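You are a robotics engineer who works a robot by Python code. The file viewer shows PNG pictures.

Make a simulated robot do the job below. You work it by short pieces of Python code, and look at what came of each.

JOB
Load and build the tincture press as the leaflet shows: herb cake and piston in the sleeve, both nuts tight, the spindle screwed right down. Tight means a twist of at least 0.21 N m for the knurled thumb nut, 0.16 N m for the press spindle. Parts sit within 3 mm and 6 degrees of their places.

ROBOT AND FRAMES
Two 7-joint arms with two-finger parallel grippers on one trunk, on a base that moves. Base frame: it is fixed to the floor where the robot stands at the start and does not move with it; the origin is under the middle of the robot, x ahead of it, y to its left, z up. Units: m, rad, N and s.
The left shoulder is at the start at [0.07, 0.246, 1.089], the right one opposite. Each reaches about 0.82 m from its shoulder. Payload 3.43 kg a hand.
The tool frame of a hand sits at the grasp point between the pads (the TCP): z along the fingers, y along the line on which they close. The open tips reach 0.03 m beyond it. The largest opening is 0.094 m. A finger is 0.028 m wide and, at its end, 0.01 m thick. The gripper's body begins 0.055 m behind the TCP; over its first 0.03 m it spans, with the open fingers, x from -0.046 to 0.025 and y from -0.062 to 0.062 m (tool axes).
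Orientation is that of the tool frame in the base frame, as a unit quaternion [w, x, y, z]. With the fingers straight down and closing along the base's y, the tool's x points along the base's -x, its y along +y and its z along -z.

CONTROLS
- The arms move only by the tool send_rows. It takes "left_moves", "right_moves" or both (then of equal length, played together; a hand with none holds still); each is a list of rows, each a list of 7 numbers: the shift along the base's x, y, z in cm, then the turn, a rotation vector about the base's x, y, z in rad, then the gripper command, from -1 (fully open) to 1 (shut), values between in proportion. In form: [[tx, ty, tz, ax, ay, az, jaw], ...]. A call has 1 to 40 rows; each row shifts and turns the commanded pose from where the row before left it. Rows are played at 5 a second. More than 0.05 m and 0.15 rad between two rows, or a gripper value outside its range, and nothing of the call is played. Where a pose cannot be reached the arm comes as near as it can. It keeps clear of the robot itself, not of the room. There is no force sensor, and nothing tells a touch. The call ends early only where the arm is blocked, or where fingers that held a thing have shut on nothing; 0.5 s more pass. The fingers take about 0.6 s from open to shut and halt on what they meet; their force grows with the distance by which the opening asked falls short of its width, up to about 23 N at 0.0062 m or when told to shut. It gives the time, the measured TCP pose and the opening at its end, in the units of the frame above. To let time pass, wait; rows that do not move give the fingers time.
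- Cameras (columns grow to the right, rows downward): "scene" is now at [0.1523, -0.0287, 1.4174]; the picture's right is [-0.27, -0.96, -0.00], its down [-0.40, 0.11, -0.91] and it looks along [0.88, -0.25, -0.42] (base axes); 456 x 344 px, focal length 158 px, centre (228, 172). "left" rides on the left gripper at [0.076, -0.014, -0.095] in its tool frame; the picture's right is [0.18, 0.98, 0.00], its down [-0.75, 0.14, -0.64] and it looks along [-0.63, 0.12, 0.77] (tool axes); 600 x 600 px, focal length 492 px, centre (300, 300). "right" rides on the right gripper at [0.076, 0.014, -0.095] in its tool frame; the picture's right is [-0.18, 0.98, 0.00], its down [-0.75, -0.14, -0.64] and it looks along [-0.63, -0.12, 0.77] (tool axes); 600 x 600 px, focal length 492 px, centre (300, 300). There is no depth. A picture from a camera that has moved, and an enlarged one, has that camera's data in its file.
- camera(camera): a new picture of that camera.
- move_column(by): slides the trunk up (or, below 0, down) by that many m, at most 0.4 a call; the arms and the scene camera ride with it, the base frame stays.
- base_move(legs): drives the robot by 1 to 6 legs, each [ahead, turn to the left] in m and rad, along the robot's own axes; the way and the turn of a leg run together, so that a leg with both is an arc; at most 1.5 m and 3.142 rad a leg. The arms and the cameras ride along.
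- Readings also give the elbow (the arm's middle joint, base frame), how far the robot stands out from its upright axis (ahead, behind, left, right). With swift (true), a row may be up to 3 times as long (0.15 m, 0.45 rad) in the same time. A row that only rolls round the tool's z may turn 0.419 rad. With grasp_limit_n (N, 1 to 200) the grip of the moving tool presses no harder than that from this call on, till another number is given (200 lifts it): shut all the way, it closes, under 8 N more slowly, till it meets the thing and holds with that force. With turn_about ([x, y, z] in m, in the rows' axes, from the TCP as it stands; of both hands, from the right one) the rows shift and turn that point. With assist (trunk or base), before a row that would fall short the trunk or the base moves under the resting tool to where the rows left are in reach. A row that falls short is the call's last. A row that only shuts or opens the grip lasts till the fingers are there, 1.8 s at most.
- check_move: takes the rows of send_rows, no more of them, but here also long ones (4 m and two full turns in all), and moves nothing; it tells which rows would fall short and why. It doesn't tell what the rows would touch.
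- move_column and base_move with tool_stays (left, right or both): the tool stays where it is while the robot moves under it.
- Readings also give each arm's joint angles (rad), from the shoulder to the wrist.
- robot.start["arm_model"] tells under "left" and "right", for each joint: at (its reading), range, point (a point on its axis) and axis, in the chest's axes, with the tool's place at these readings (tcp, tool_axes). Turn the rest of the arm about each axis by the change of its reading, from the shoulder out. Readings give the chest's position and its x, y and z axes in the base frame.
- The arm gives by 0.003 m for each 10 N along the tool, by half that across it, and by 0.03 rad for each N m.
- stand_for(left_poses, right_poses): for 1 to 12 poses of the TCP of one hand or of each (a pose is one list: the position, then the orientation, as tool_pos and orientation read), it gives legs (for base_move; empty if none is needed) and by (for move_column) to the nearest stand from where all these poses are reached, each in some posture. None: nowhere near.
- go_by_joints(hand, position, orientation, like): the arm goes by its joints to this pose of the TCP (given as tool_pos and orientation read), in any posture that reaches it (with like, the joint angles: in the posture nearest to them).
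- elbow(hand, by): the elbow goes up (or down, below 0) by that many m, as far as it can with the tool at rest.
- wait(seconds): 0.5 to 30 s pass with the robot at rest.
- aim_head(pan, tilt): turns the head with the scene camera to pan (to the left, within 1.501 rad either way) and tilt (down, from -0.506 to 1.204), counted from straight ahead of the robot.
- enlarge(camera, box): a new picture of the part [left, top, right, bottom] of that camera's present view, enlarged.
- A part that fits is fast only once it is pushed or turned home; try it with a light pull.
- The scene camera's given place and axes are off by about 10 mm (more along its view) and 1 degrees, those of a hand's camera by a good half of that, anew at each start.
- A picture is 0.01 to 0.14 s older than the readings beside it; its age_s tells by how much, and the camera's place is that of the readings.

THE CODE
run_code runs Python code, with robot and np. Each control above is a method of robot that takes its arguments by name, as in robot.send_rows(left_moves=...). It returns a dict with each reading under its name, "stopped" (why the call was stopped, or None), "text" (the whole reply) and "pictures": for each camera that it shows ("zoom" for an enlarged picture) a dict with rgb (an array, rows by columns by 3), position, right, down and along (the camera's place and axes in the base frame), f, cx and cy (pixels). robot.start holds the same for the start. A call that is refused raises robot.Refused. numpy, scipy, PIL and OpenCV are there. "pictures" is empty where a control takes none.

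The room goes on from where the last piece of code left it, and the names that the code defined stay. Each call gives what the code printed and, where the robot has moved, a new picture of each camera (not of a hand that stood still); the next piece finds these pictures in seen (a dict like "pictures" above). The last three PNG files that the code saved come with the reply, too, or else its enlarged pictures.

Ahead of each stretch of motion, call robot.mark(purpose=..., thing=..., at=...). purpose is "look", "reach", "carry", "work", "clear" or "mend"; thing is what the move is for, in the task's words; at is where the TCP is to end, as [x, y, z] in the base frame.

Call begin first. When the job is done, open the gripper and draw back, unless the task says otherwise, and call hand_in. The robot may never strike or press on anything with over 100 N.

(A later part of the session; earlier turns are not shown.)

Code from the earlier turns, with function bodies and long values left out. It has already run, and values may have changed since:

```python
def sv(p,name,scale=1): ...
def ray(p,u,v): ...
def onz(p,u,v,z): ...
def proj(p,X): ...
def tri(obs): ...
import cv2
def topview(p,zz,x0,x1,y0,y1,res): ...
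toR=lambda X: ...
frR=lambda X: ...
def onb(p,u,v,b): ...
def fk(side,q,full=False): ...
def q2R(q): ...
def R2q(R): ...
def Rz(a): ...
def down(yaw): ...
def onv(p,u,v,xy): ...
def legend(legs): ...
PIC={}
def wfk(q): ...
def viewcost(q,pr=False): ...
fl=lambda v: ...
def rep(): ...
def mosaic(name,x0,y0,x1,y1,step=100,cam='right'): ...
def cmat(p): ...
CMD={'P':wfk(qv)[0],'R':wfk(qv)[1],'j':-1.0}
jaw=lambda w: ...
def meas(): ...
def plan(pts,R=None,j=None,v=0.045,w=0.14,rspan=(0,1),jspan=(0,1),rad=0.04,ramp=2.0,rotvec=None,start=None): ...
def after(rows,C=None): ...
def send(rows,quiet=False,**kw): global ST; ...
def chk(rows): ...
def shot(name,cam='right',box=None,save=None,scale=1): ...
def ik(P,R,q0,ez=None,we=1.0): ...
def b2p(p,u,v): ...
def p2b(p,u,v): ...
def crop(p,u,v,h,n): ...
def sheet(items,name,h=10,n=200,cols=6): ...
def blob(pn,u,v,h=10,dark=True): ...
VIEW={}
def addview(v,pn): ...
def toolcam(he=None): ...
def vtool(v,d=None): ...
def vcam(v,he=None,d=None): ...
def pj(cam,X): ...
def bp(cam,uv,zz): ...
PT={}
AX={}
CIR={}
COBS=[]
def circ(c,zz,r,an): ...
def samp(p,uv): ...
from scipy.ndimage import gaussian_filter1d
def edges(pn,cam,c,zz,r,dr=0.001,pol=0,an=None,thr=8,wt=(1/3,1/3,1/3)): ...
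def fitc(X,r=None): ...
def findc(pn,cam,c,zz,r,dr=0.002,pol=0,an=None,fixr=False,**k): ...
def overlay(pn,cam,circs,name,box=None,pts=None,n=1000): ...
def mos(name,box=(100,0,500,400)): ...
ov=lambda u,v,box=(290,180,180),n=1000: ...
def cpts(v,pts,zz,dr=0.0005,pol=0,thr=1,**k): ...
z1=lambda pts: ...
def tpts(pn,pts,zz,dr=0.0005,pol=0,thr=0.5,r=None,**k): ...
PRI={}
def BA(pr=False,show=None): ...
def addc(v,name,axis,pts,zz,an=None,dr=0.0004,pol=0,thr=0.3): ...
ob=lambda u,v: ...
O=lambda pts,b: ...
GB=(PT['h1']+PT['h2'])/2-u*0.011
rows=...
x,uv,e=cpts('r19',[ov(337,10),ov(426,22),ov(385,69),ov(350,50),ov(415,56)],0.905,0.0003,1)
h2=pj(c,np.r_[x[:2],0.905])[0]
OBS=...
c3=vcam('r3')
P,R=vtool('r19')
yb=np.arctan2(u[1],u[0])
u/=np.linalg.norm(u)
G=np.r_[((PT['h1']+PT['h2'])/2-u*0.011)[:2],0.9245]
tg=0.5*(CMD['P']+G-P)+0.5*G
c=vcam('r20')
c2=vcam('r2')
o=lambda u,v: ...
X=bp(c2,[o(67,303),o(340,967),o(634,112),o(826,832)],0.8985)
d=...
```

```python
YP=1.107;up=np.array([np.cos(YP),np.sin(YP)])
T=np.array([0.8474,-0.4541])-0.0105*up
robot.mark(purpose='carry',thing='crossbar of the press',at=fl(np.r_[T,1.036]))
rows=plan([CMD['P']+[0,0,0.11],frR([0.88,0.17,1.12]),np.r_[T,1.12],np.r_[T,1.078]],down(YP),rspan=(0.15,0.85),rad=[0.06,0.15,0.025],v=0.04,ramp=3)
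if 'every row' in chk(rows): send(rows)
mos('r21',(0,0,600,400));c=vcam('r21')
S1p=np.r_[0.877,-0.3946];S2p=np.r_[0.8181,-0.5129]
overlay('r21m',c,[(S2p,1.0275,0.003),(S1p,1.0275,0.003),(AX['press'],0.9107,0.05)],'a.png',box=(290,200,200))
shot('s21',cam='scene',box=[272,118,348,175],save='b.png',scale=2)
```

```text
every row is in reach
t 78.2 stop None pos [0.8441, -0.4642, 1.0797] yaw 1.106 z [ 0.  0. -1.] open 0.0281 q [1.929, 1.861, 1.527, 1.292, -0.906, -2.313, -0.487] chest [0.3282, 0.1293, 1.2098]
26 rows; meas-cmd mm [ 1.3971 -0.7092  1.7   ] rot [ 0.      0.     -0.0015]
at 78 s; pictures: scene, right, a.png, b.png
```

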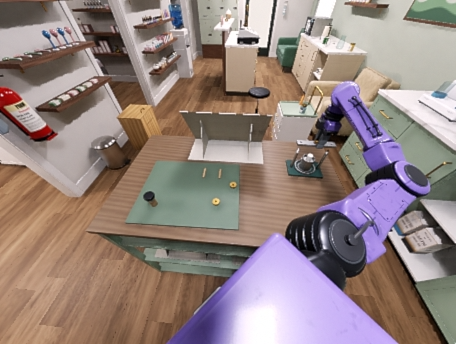

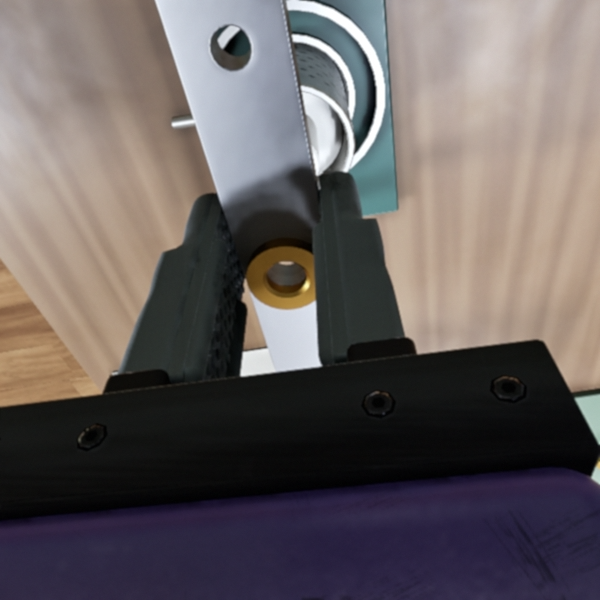

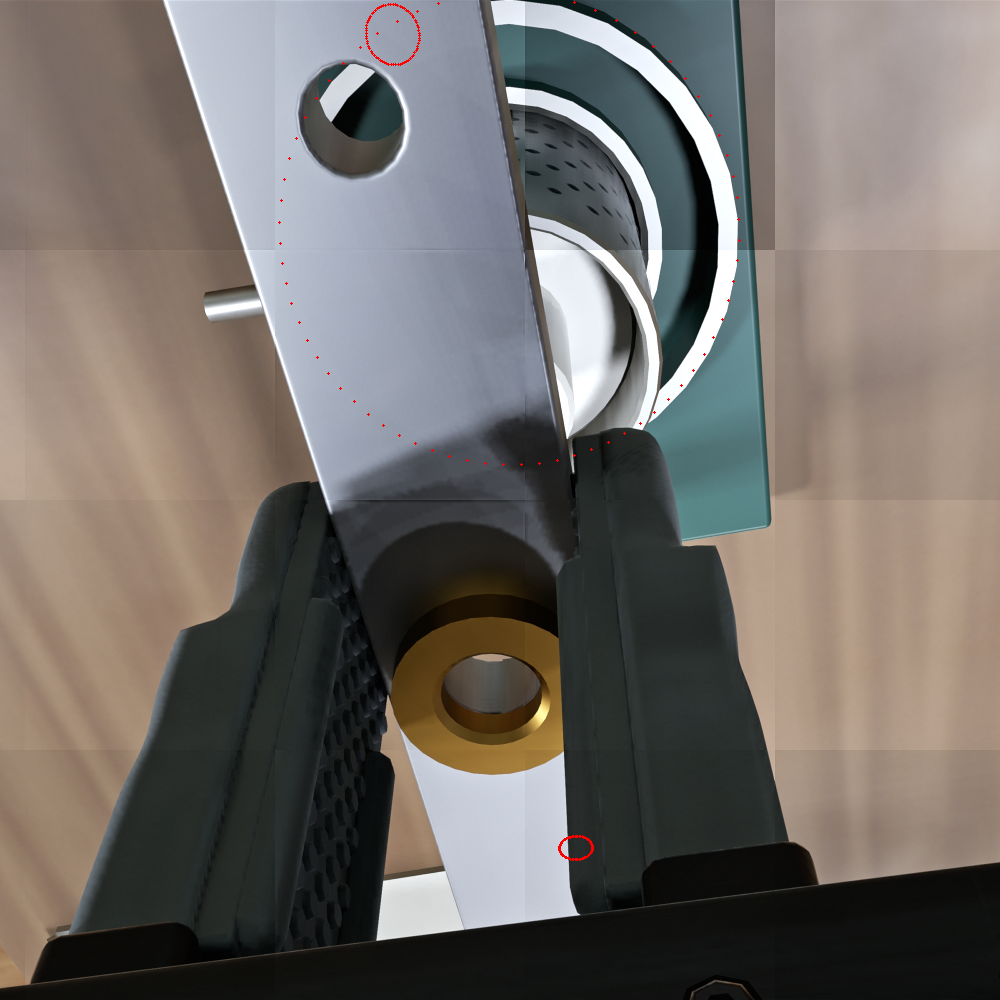

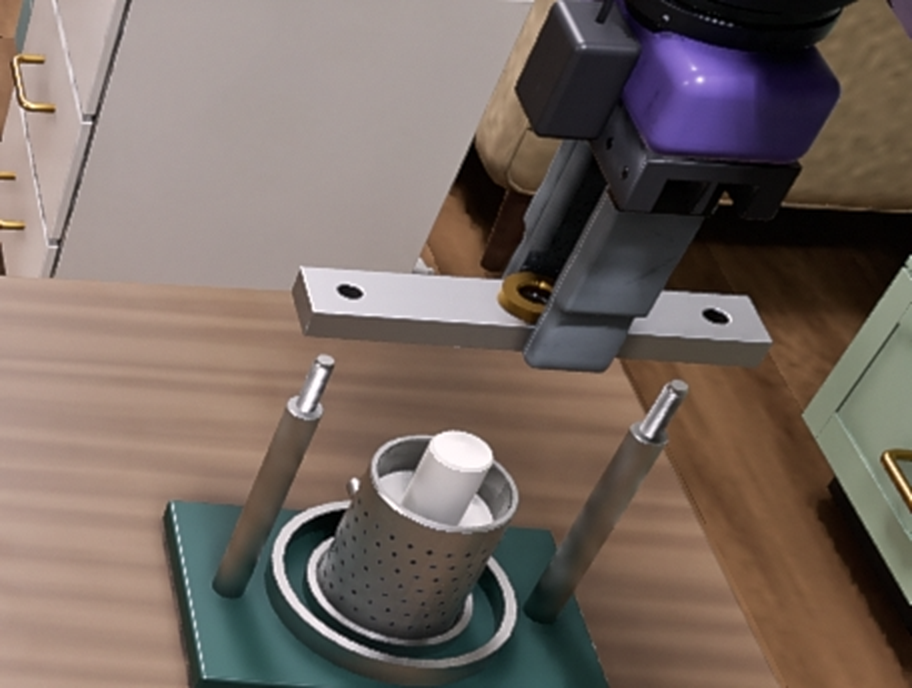

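```python
b2=(290,200,200);allp=[]
aa=lambda a,b,n=40:np.linspace(a,b,n)+YP+np.pi
allp+=addc('r21','ro','press',O([(738,240),(700,95),(590,8),(680,388)],b2),0.9107,an=aa(-2.3,-0.5),dr=0.001,pol=-1)
allp+=addc('r21','roi','press',O([(719,240),(685,108),(520,24),(675,365)],b2),0.9107,an=aa(-2.2,-0.1),dr=0.001,pol=1)
allp+=addc('r21','ri','press',O([(662,245),(615,130),(520,87)],b2),0.9066,an=aa(-1.6,-0.1),dr=0.001,pol=-1)
for v in ['r10','r13','r16']:
    for n,pol in [('ri',-1),('ro',-1)]:
        x,uv,e=findc(v+'m',vcam(v),AX['press'],CIR[n][1],CIR[n][2],0.002,pol,an=np.r_[np.linspace(0.0,1.6,36),np.linspace(-1.5,-1.05,14)]+1.52,thr=1);uv=uv[uv[:,1]>2];print(v,n,x,len(uv),round(e,3));COBS.append((v,n,uv))
OBS+=[('r13','s1',*ov(704,152),.8)]
VIEW['r21']=VIEW.pop('r21')
BA(show=['s1','press'])
def lineedge(pn,a,b,w=4,n=30,pol=0):
    a,b=np.array(a),np.array(b);t=(b-a)/np.linalg.norm(b-a);nn=np.array([-t[1],t[0]])
    uv=(a+np.linspace(0,1,n)[:,None]*(b-a))[:,None,:]+np.linspace(-w,w,81)[None,:,None]*nn
    g=np.linalg.norm(gaussian_filter1d(samp(PIC[pn],uv),2,axis=1,order=1),axis=2)
    return uv[np.arange(n),g.argmax(1)]
def linedir(X):
    vx,vy,x,y=cv2.fitLine((X[:,:2]*1e4).astype(np.float32),cv2.DIST_HUBER,0,0.001,0.0001).ravel();return float(np.arctan2(vy,vx)%np.pi),np.array([x,y])/1e4
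e1=lineedge('r21m',*O([(740,10),(771,515)],b2),w=2);allp+=list(e1);c=vcam('r21')
print('base edge',linedir(bp(c,e1,0.8985)))
for zz in [0.019,0.020]:
    xh,uvh,e=tpts('r21m',O([(299,118),(409,125),(352,60),(358,179)],b2),zz,dr=0.0003);print(zz,'hole',xh,e)
    xb,uvb,e=tpts('r21m',O([(391,695),(490,617),(495,774),(555,635),(555,758)],b2),zz-0.005,dr=0.0003,an=np.linspace(-3.8,0.6,60));print('bush',xb,e,np.linalg.norm(xh[:2]-xb[:2]),(xh[1]-xb[1])/0.066)
e2=lineedge('r21m',*O([(167,10),(322,490)],b2),w=2);print('bar edge',linedir(bp(c,e2,vtool('r21')[0][2]-0.0195)))
overlay('r21m',c,[],'a.png',box=b2,pts=allp+list(uvh)+list(uvb)+list(e2))
```

```text
r21 ro [ 0.8483 -0.4534  0.0502] 0.071 40
r21 roi [ 0.8439 -0.4535  0.0435] 0.278 35
r21 ri [ 0.8484 -0.4534  0.0342] 0.055 39
r10 ri [ 0.8463 -0.4543  0.0339] 49 0.05
r10 ro [ 0.8463 -0.4543  0.0497] 43 0.072
r13 ri [ 0.8458 -0.4554  0.0341] 50 0.052
r13 ro [ 0.8458 -0.4554  0.0501] 50 0.072
r16 ri [ 0.846  -0.4541  0.034 ] 48 0.047
r16 ro [ 0.8459 -0.4541  0.05  ] 44 0.072
cost 216.0 HE [  5.34   6.84 -10.97  -1.27 -11.6   -4.22   0.72] sd [0.42 0.26 1.   1.   1.09 1.45 1.48] FG [ 0.0139  0.0476  0.0301 -0.    ]
r16 [ 0.68 -0.32  0.05 -0.17 -0.36 -0.  ]
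r19 [-0.57 -0.14  0.07  1.06  0.59 -0.15]
r21 [-0.44 -0.22 -0.36  0.1   0.87  0.02]
s1 [ 0.8766 -0.3945  1.0278] [0.33 0.45 1.29]
press [ 0.8469 -0.454 ] [0.32 0.38]
ri [0.9076 0.034 ] [1.15 0.1 ]
ro [0.9116 0.0499] [1.15 0.14]
roi [0.9113 0.046 ] [1.16 0.13]
base edge (1.1071436405181885, array([ 0.8014, -0.4228], dtype=float32))
0.019 hole [0.0546 0.     0.005 ] 0.04777796404913014
bush [-0.0113  0.      0.0125] 0.029789319450854647 0.06589633831278305 1.1486895254586377e-05
0.02 hole [ 0.0544 -0.0001  0.005 ] 0.0491320729491501
bush [-0.0121 -0.0002  0.0126] 0.029890659716712214 0.06645175266730347 0.00010042100224662572
bar edge (1.1051833629608154, array([ 0.8344, -0.5136], dtype=float32))
at 78 s; pictures: a.png
```

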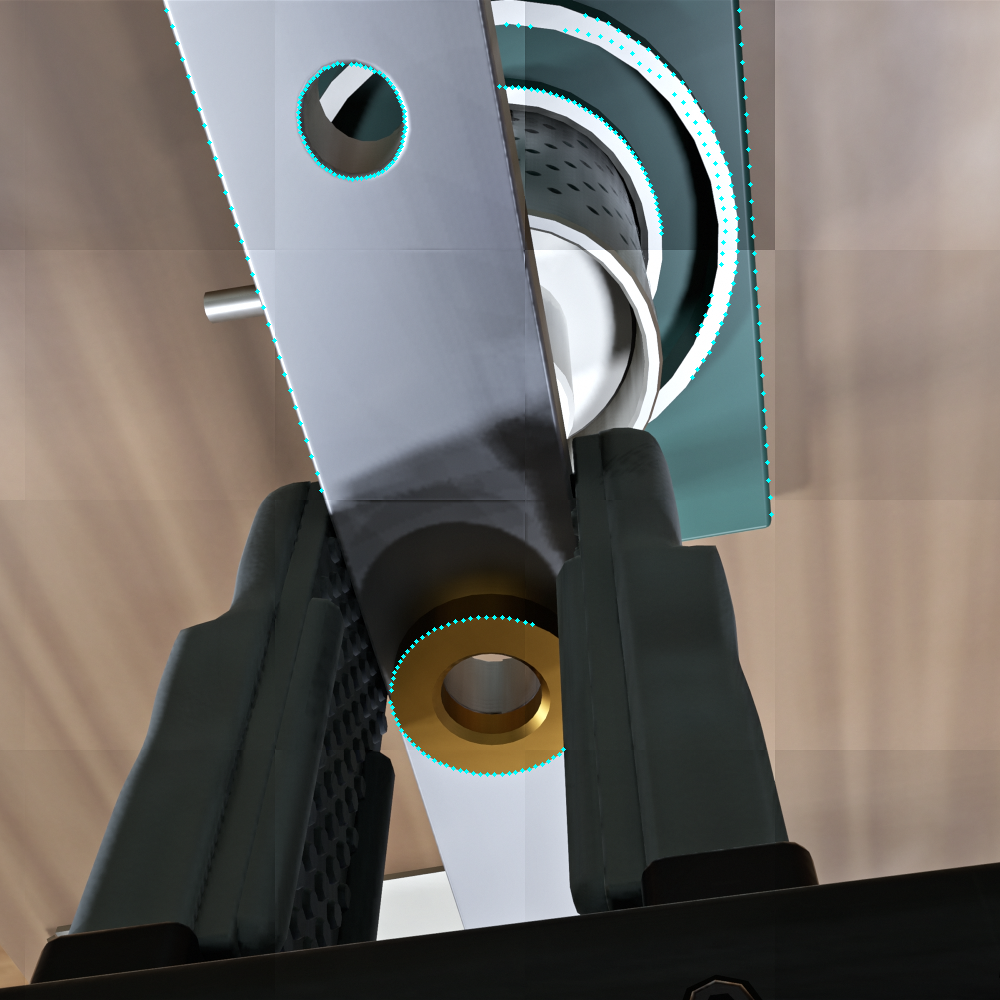

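```python
COBS[:]=[o for o in COBS if not(o[0]=='r21' and o[1]=='roi')]
BA(show=['s1','press'])
xh,uvh,e=tpts('r21m',O([(299,118),(409,125),(352,60),(358,179)],b2),0.0192,dr=0.0003)
xb,uvb,e=tpts('r21m',O([(391,695),(490,617),(495,774),(555,635),(555,758)],b2),0.0142,dr=0.0003,an=np.linspace(-3.8,0.6,60));print(xh,xb)
P,R=vtool('r21');B=P+R@np.r_[xb[:2],0.031];d=AX['press']-B[:2];print(B,d,'ideal',AX['press']+xb[0]*up,'cmd',CMD['P'])
tg=0.5*(CMD['P'][:2]+d)+0.5*(AX['press']+xb[0]*up)
send(plan([np.r_[tg,1.062]],down(YP+0.001),v=0.012))
mos('r22');c=vcam('r22')
def ringfix(v,an):
    c=vcam(v);out=[]
    for n,a in [('ro',an),('ri',an[len(an)//3:])]:
        x,uv,e=findc(v+'m',c,AX['press'],*CIR[n][1:],0.002,-1,an=a,thr=2,fixr=True);out.append(x[:2]);print(n,x,round(e,3),len(uv))
    return np.mean(out,0)
pc=ringfix('r22',aa(-2.0,-0.2))
P,R=vtool('r22');B=P+R@np.r_[xb[:2],0.031];print(B,pc-B[:2])
overlay('r22m',c,[(pc-0.066*up,1.0278,0.003),(pc,*CIR['ro'][1:])],'a.png',box=(300,130,130))
shot('s22',cam='scene',box=[272,118,348,175],save='b.png',scale=2)
```

```text
cost 94.6 HE [  5.32   6.89 -11.03  -1.02 -11.46  -4.39   0.34] sd [0.42 0.26 1.   1.   1.09 1.45 1.47] FG [ 0.0139  0.0477  0.0301 -0.0001]
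r16 [ 0.75 -0.31  0.13 -0.15 -0.37 -0.  ]
r19 [-0.56 -0.1   0.09  1.11  0.62 -0.12]
r21 [-0.75 -0.17 -0.39 -0.25  0.52  0.03]
s1 [ 0.8767 -0.3945  1.0279] [0.34 0.45 1.29]
press [ 0.8469 -0.454 ] [0.33 0.38]
ri [0.9075 0.034 ] [1.16 0.1 ]
ro [0.9115 0.05  ] [1.15 0.14]
roi [0.9115 0.0459] [1.16 0.13]
[0.0546 0.     0.005 ] [-0.0115  0.      0.0125]
[ 0.8484 -0.4541  1.0483] [-0.0015  0.0001] ideal [ 0.8418 -0.4643] cmd [ 0.8427 -0.4635  1.078 ]
t 79.3 stop None pos [0.8429, -0.4636, 1.0619] yaw 1.106 z [-0.0028  0.0007 -1.    ] open 0.0281 q [1.932, 1.88, 1.478, 1.307, -0.944, -2.241, -0.529] chest [0.3282, 0.1293, 1.2098]
4 rows; meas-cmd mm [ 1.4009  0.226  -0.1   ] rot [ 0.0006  0.0028 -0.0025]
ro [ 0.8484 -0.4529  0.05  ] 0.072 40
ri [ 0.8484 -0.4529  0.034 ] 0.049 25
[ 0.848  -0.4533  1.0309] [0.0004 0.0004]
at 79 s; pictures: scene, right, a.png, b.png
```

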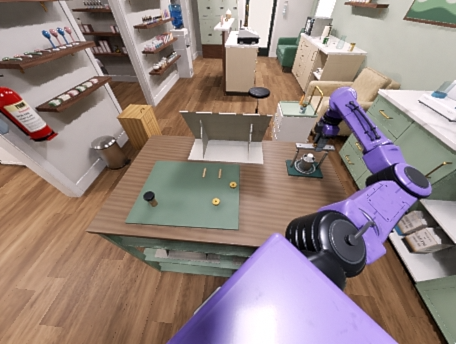

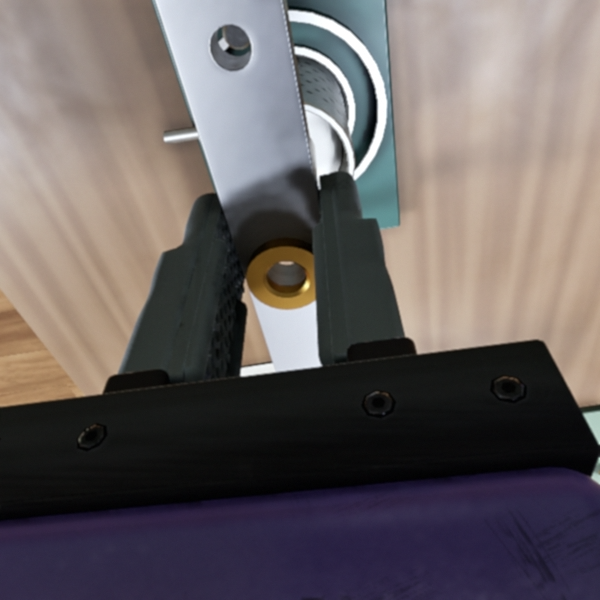

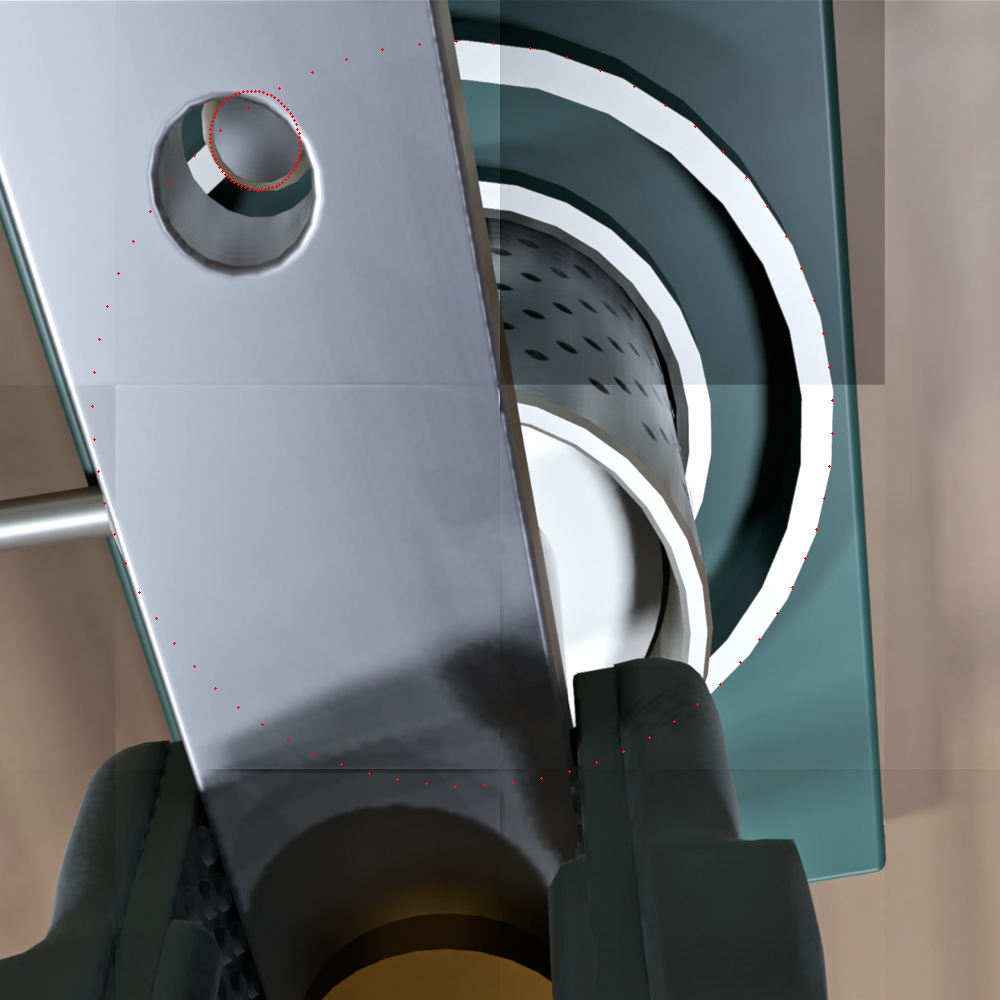

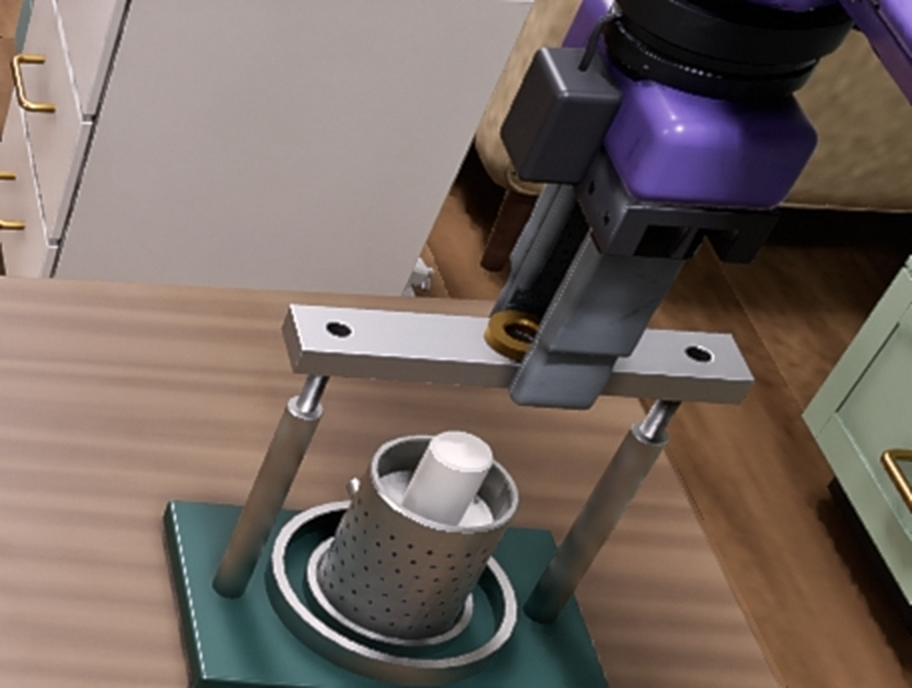

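```python
c2=vcam('r2')
def zon(cam,uv,xy):
    a=bp(cam,uv,0.9)[0];b=bp(cam,uv,1.0)[0];d=b-a;t=((np.array(xy[:2])-a[:2])@d[:2])/(d[:2]@d[:2]);return (a+t*d)[2]
S2=bp(c2,o(624,1252),PT['s1'][2])[0]
zs=[zon(c2,o(402,585),PT['s1']),zon(c2,o(610,1160),S2)];print(zs,S2)
ZSH=float(np.mean(zs))
send(plan([CMD['P']+[0.0002,0.0001,-0.002],np.r_[CMD['P'][:2]+[0.0002,0.0001],ZSH+0.0312]],v=0.007,rad=0.001))
mos('r23');c=vcam('r23')
overlay('r23m',c,[],'a.png',box=b2,pts=list(uvh)+list(uvb))
shot('s23',cam='scene',box=[272,118,348,175],save='b.png',scale=2)
```

```text
[np.float64(1.004235289016047), np.float64(1.0029087986846628)] [ 0.8177 -0.5128  1.0279]
t 81.0 stop None pos [0.8417, -0.4642, 1.0343] yaw 1.106 z [-0.0028  0.0007 -1.    ] open 0.0281 q [1.939, 1.897, 1.403, 1.316, -0.997, -2.131, -0.593] chest [0.3283, 0.1293, 1.2098]
7 rows; meas-cmd mm [ 0.0009 -0.474  -0.472 ] rot [ 0.0006  0.0028 -0.0025]
at 81 s; pictures: scene, right, a.png, b.png
```

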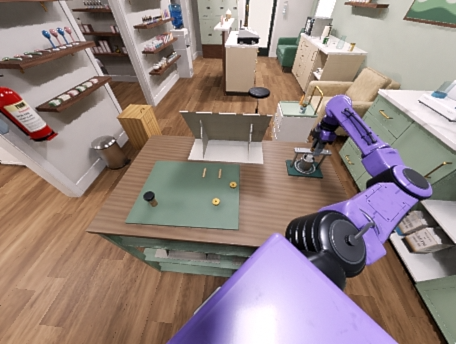

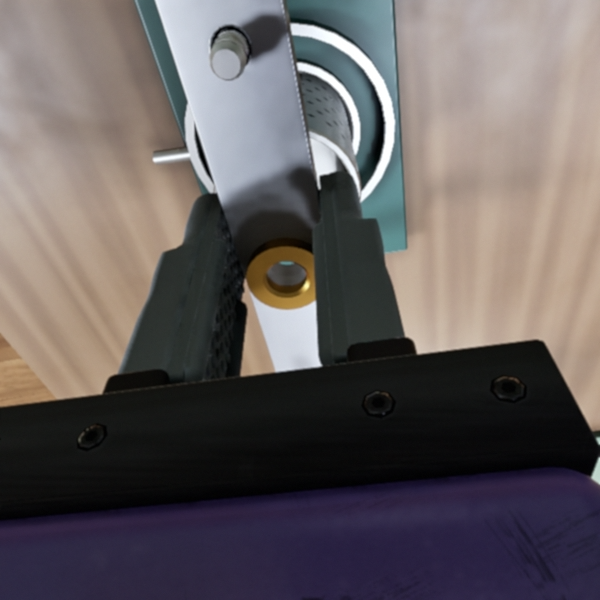

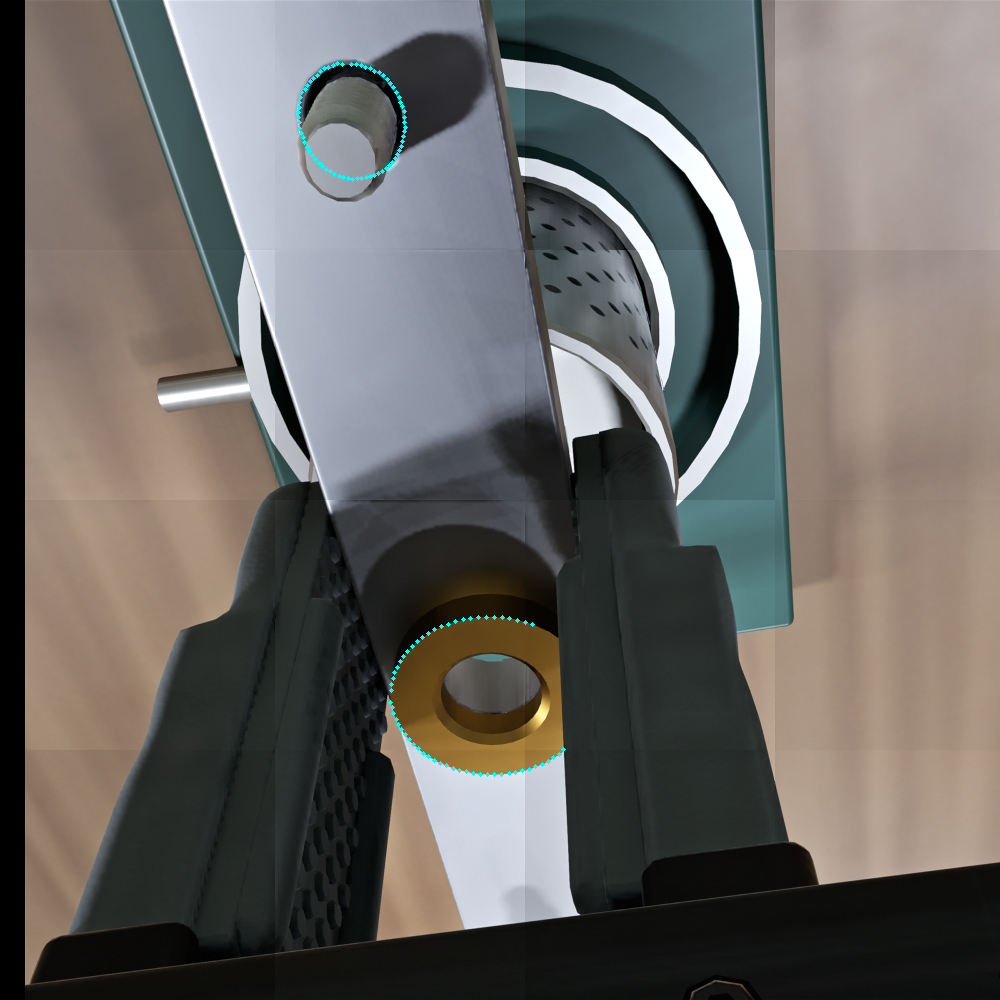

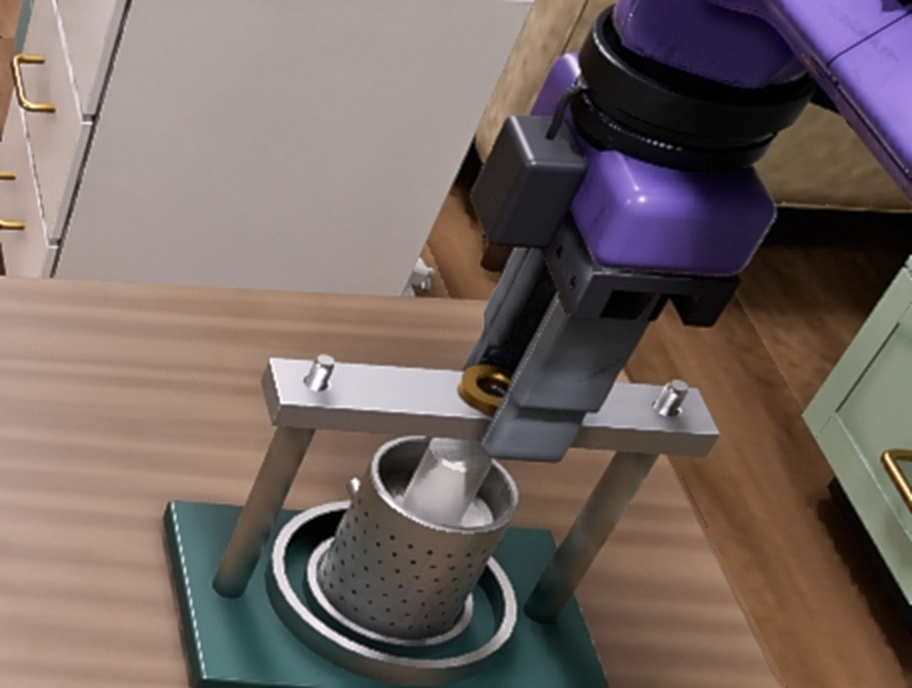

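```python
robot.mark(purpose='clear',thing='crossbar of the press',at=fl(CMD['P']+[0,0,0.06]))
send([[0,0,0,0,0,0,jaw(0.048)]])
mos('r24');c=vcam('r24')
overlay('r24m',c,[],'b.png',box=b2,pts=list(uvh)+list(uvb))
x,uv,e=cpts('r1',z1([[61,345],[150,350],[103,302],[108,393]]),0.9078,0.001,0);N2=x[:2];print(x)
robot.mark(purpose='reach',thing='knurled thumb nut',at=fl(np.r_[N2,0.9265]))
rows=plan([CMD['P']+[0,0,0.075],np.r_[N2,1.06],np.r_[N2,0.96]],down(2.25),rspan=(0.1,0.92),rad=[0.035,0.07])
if 'every row' in chk(rows): send(rows)
mos('r25',(0,0,600,400));c=vcam('r25')
overlay('r25m',c,[(N2,0.9078,0.015)],'a.png',box=(290,150,100))
```

```text
t 81.7 stop None pos [0.841, -0.4656, 1.0369] yaw 1.106 z [-0.0011  0.0017 -1.    ] open 0.0477 q [1.939, 1.899, 1.407, 1.318, -0.995, -2.135, -0.592] chest [0.328, 0.1294, 1.2098]
1 rows; meas-cmd mm [-0.6991 -1.874   2.128 ] rot [ 0.0017  0.0011 -0.0025]
[ 0.8649 -0.0629  0.0152]
every row is in reach
t 85.6 stop None pos [0.8666, -0.0621, 0.9577] yaw 2.248 z [-0.0009 -0.0018 -1.    ] open 0.0477 q [1.684, 1.407, 1.269, 1.991, -1.131, -1.665, -0.796] chest [0.3279, 0.1296, 1.2098]
16 rows; meas-cmd mm [ 1.6711  0.8347 -2.3   ] rot [-0.0018  0.0009 -0.0017]
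at 86 s; pictures: scene, right, b.png, a.png
```

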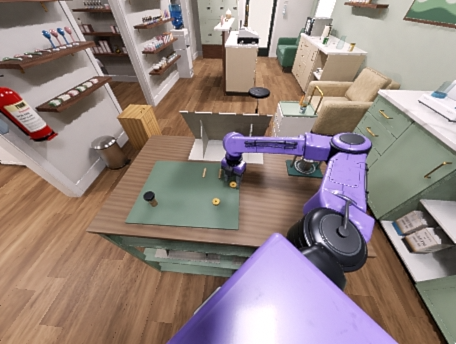

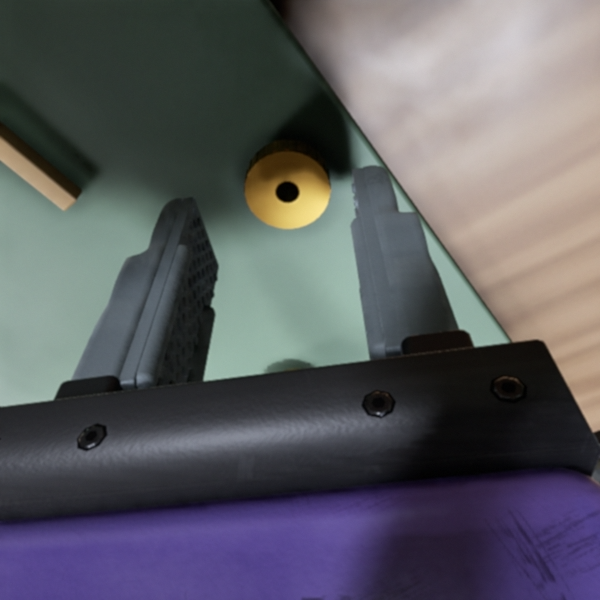

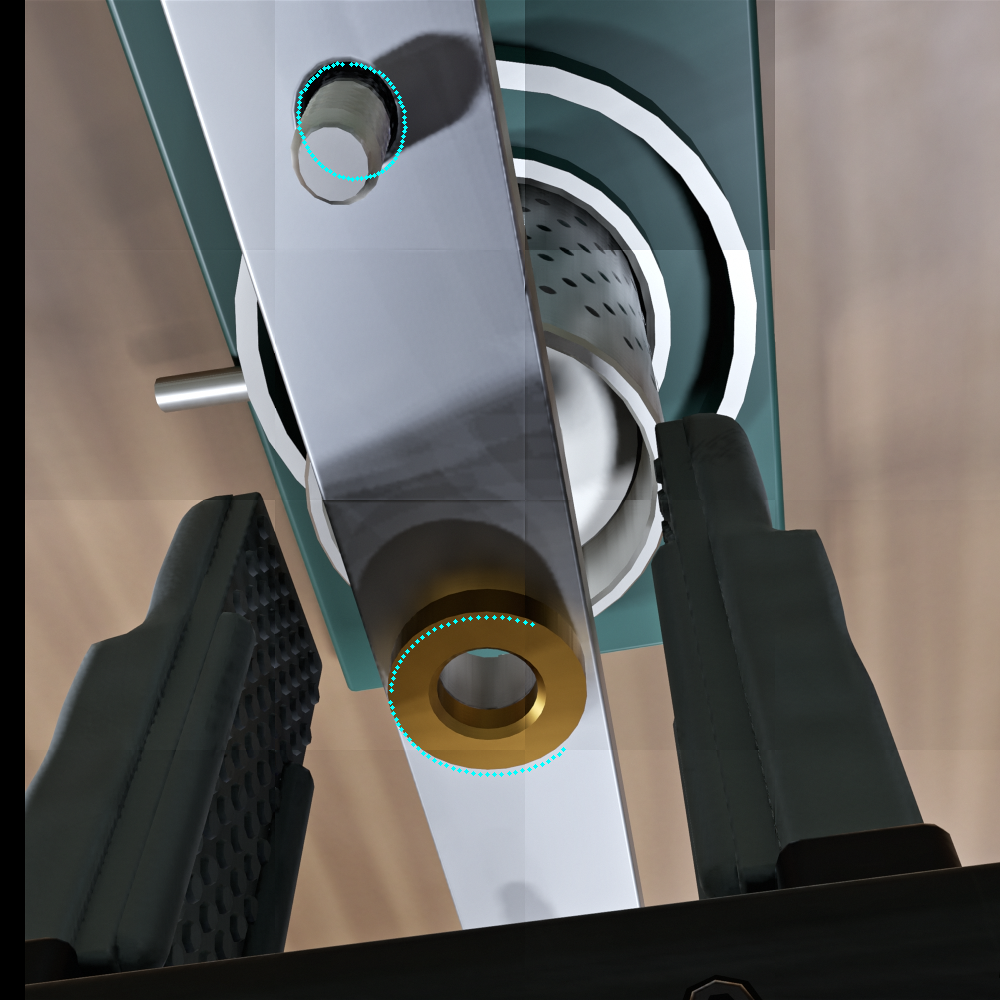

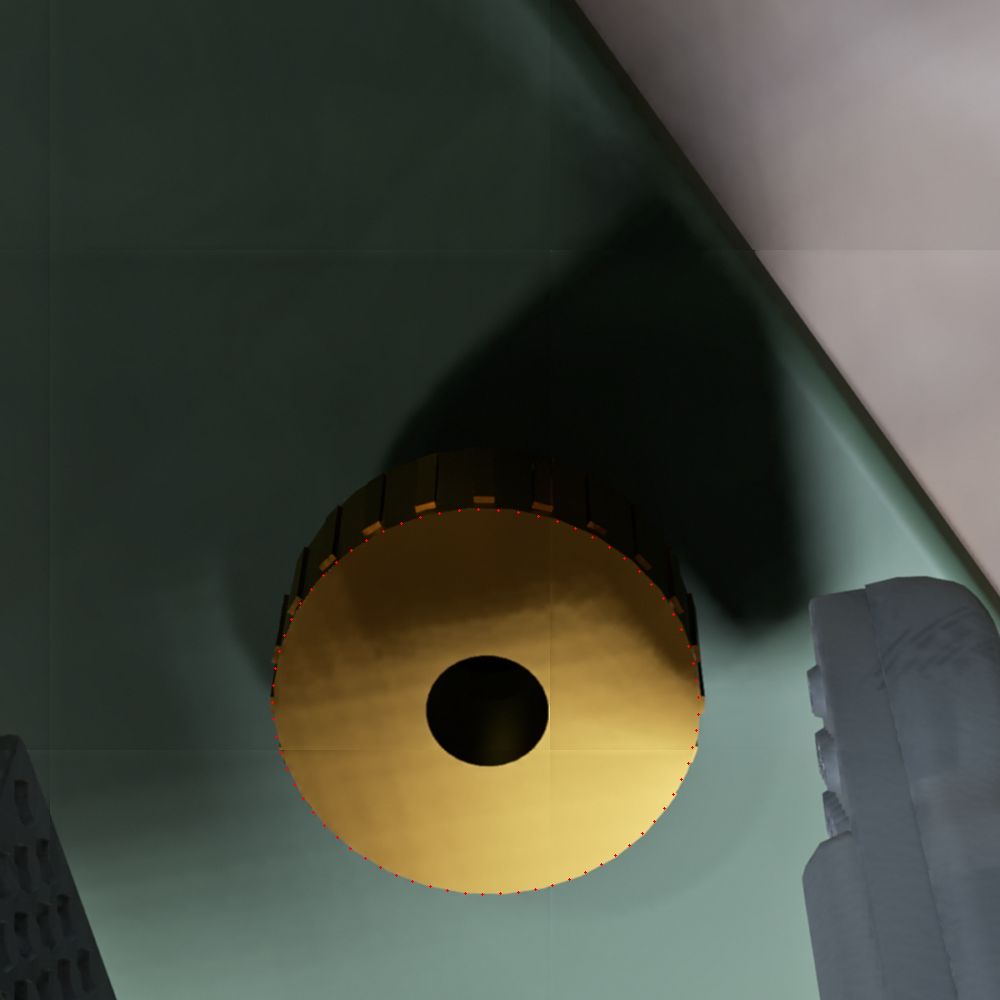

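```python
b3=(290,150,100)
x,uv,e=cpts('r25',O([(273,700),(701,710),(484,508),(490,894)],b3),0.9078,0.0003,0);print(x,e)
xh_,_,e=cpts('r25',O([(426,711),(549,711),(487,656),(488,766)],b3),0.9078,0.0003,0);print(xh_,e)
for zz in [0.893,0.895,0.897]: print(zz,np.linalg.norm(bp(c,O([(484,447),(400,462),(350,497),(320,530)],b3),zz)[:,:2]-x[:2],axis=1))
P,R=vtool('r25');G=np.r_[x[:2],0.9268]
tg=0.5*(CMD['P']+G-P)+0.5*G
send(plan([tg],j=jaw(0.042),v=0.02))
mos('r26',(200,100,400,300));c=vcam('r26')
x,uv,e=findc('r26m',c,x[:2],0.9078,0.0043,0.003,1,thr=2);print(x)
x,uv,e=findc('r26m',c,x[:2],0.9078,0.015,0.0006,0,thr=1);print(x,e)
P,R=vtool('r26');print('in tool',R.T@(np.r_[x[:2],0.9078]-P))
overlay('r26m',c,[],'a.png',box=(300,200,100),pts=uv)
```

```text
[ 0.8648 -0.0631  0.0151] 0.04225464279555957
[ 0.8648 -0.063   0.0043] 0.009873359933529193
0.893 [0.0131 0.0136 0.0138 0.0142]
0.895 [0.0139 0.0143 0.0143 0.0145]
0.897 [0.0148 0.015  0.0148 0.0148]
t 86.9 stop None pos [0.8653, -0.0641, 0.9281] yaw 2.246 z [ 0.0009 -0.0027 -1.    ] open 0.0415 q [1.641, 1.395, 1.229, 1.977, -1.208, -1.569, -0.829] chest [0.328, 0.1296, 1.2098]
4 rows; meas-cmd mm [ 1.2915 -0.6144  0.15  ] rot [-0.0027 -0.0009 -0.0035]
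[ 0.8656 -0.0635  0.0043]
[ 0.8656 -0.0635  0.0151] 0.03071846059078773
in tool [-0.0003 -0.0007  0.0203]
at 87 s; pictures: scene, right, a.png
```

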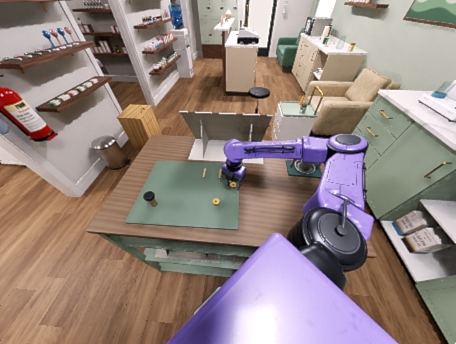

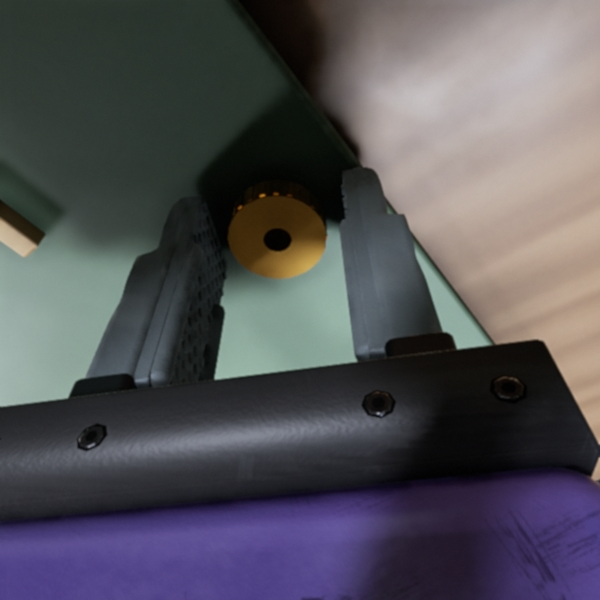

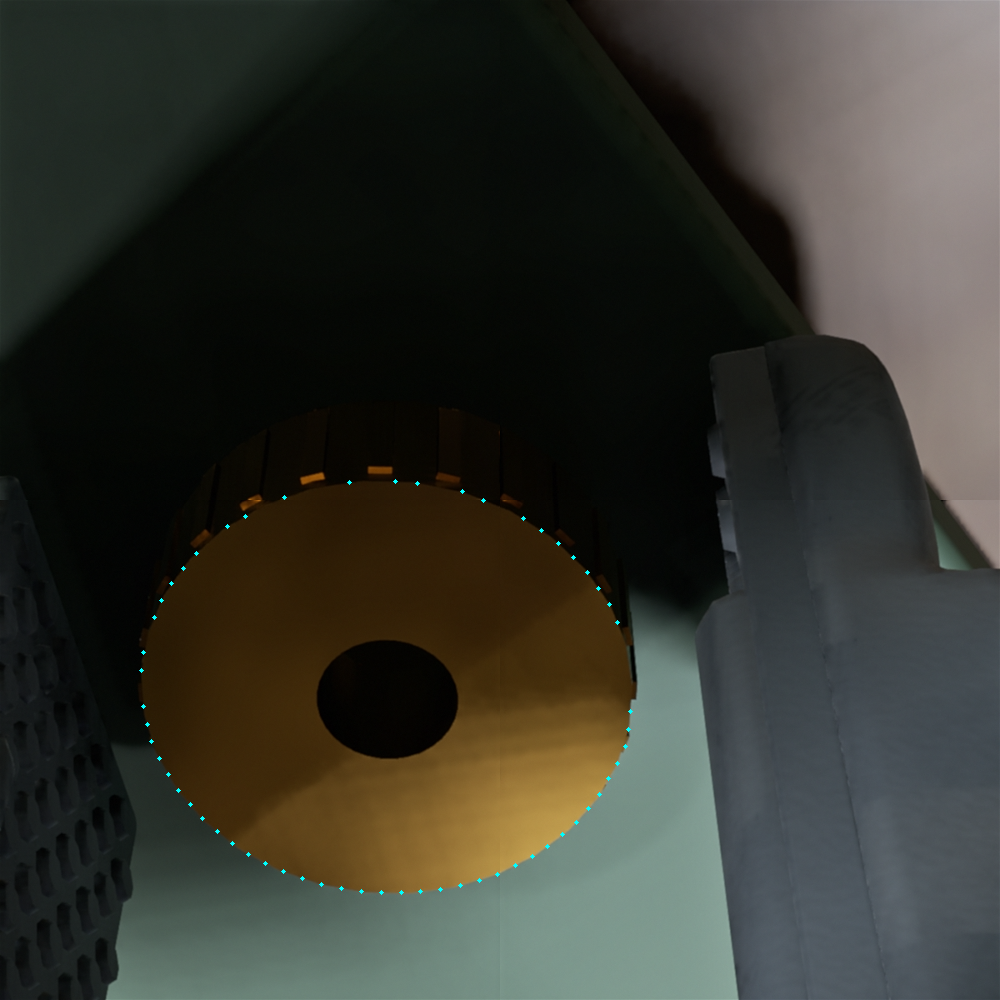

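```python
send([[0,0,0,0,0,0,1.0]])
x,uv,e=cpts('r24',O([(299,162),(368,168),(330,127),(338,203)],b2),PT['s1'][2],0.0003,0);print('s2 r24',x)
OBS+=[('r24','s2',*pj(vcam('r24'),np.r_[x[:2],PT['s1'][2]])[0],.4),('r2','s2',*o(624,1252),.25)]
addc('r24','ro','press',O([(761,320),(680,125),(520,60),(700,480)],b2),0.9115,an=aa(-2.2,-0.2),dr=0.001,pol=-1)
addc('r24','bush1','bush1',O([(389,690),(587,690),(487,612),(490,770)],b2),1.0205);PRI[('bush1',1)]=(CIR['bush'][2],0.00005)
VIEW['r24']=VIEW.pop('r24')
BA(show=['s1','s2','press','bush1'])
S2=PT['s2'].copy();S1=PT['s1'].copy()
for y0 in [3.3]:
    rows=plan([CMD['P']+[0,0,0.18],np.r_[S2[:2],1.135],np.r_[S2[:2],1.105]],down(y0),rspan=(0.1,0.92),rad=[0.09,0.025],ramp=3)
    chk(rows+[[0,0,-4.5,0,0,0,1]]+[[0,0,0,0,0,-0.4,1]]*15)
```

```text
t 87.8 stop None pos [0.8654, -0.0641, 0.928] yaw 2.246 z [ 0.0009 -0.0027 -1.    ] open 0.0288 q [1.641, 1.393, 1.229, 1.976, -1.208, -1.569, -0.831] chest [0.3279, 0.1296, 1.2098]
1 rows; meas-cmd mm [ 1.3915 -0.6144  0.05  ] rot [-0.0027 -0.0009 -0.0035]
s2 r24 [ 0.8177 -0.514   0.0031]
r24 ro [ 0.8476 -0.4548  0.0503] 0.069 38
r24 bush1 [ 0.8471 -0.455   0.0126] 0.027 70
cost 96.5 HE [  5.21   6.89 -10.93  -1.07 -11.41  -4.47   0.16] sd [0.4  0.25 0.98 0.92 1.08 1.44 1.45] FG [ 0.0139  0.0477  0.0301 -0.0001]
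r19 [-0.52 -0.17  0.11  1.1   0.61 -0.14]
r21 [-0.73 -0.39 -0.42 -0.4   0.5   0.02]
r24 [-0.32  0.5  -0.11  0.08  0.2  -0.02]
s1 [ 0.8768 -0.3946  1.0278] [0.31 0.42 1.26]
s2 [ 0.8175 -0.5134  1.0274] [0.39 0.41 1.11]
press [ 0.847  -0.4542] [0.29 0.31]
bush1 [ 0.8466 -0.4546] [0.49 0.57]
ri [0.9074 0.034 ] [1.1  0.09]
ro [0.9114 0.05  ] [1.09 0.13]
roi [0.9113 0.0459] [1.1  0.12]
bush1 [1.0207 0.0126] [1.27 0.05]
every row is in reach
at 88 s; pictures: scene, right
```

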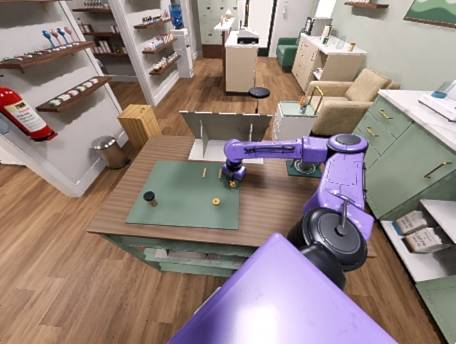

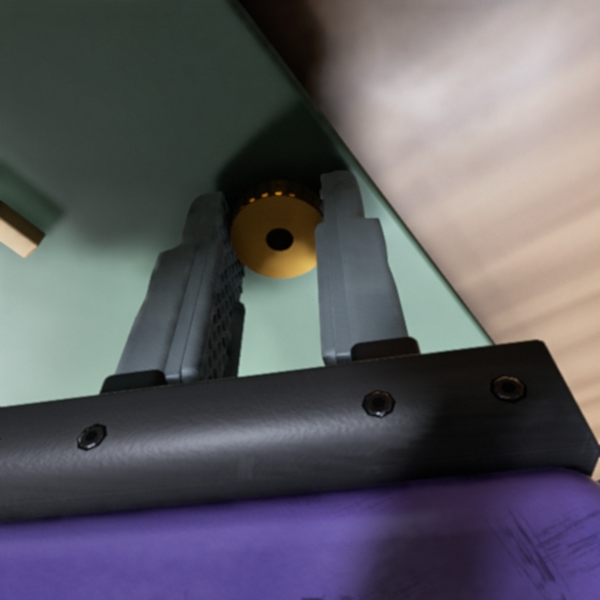

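```python
robot.mark(purpose='carry',thing='knurled thumb nut',at=fl(np.r_[S2[:2],1.06]))
send(rows)
mos('r27',(0,0,600,400));c=vcam('r27')
overlay('r27m',c,[(S2,S2[2],0.0031),(AX['bush1'],1.0207,0.0126)],'a.png',box=(300,200,200))
shot('s27',cam='scene',box=[280,112,356,169],save='b.png',scale=2)
```

```text
t 92.3 stop None pos [0.8169, -0.5144, 1.1054] yaw -2.987 z [-0.002  -0.0002 -1.    ] open 0.0288 q [2.03, 1.848, 1.59, 1.129, -0.916, -2.494, -2.737] chest [0.3269, 0.1294, 1.2075]
19 rows; meas-cmd mm [-0.6444 -1.0393  0.4   ] rot [-0.0002  0.002  -0.0042]
at 92 s; pictures: scene, right, a.png, b.png
```

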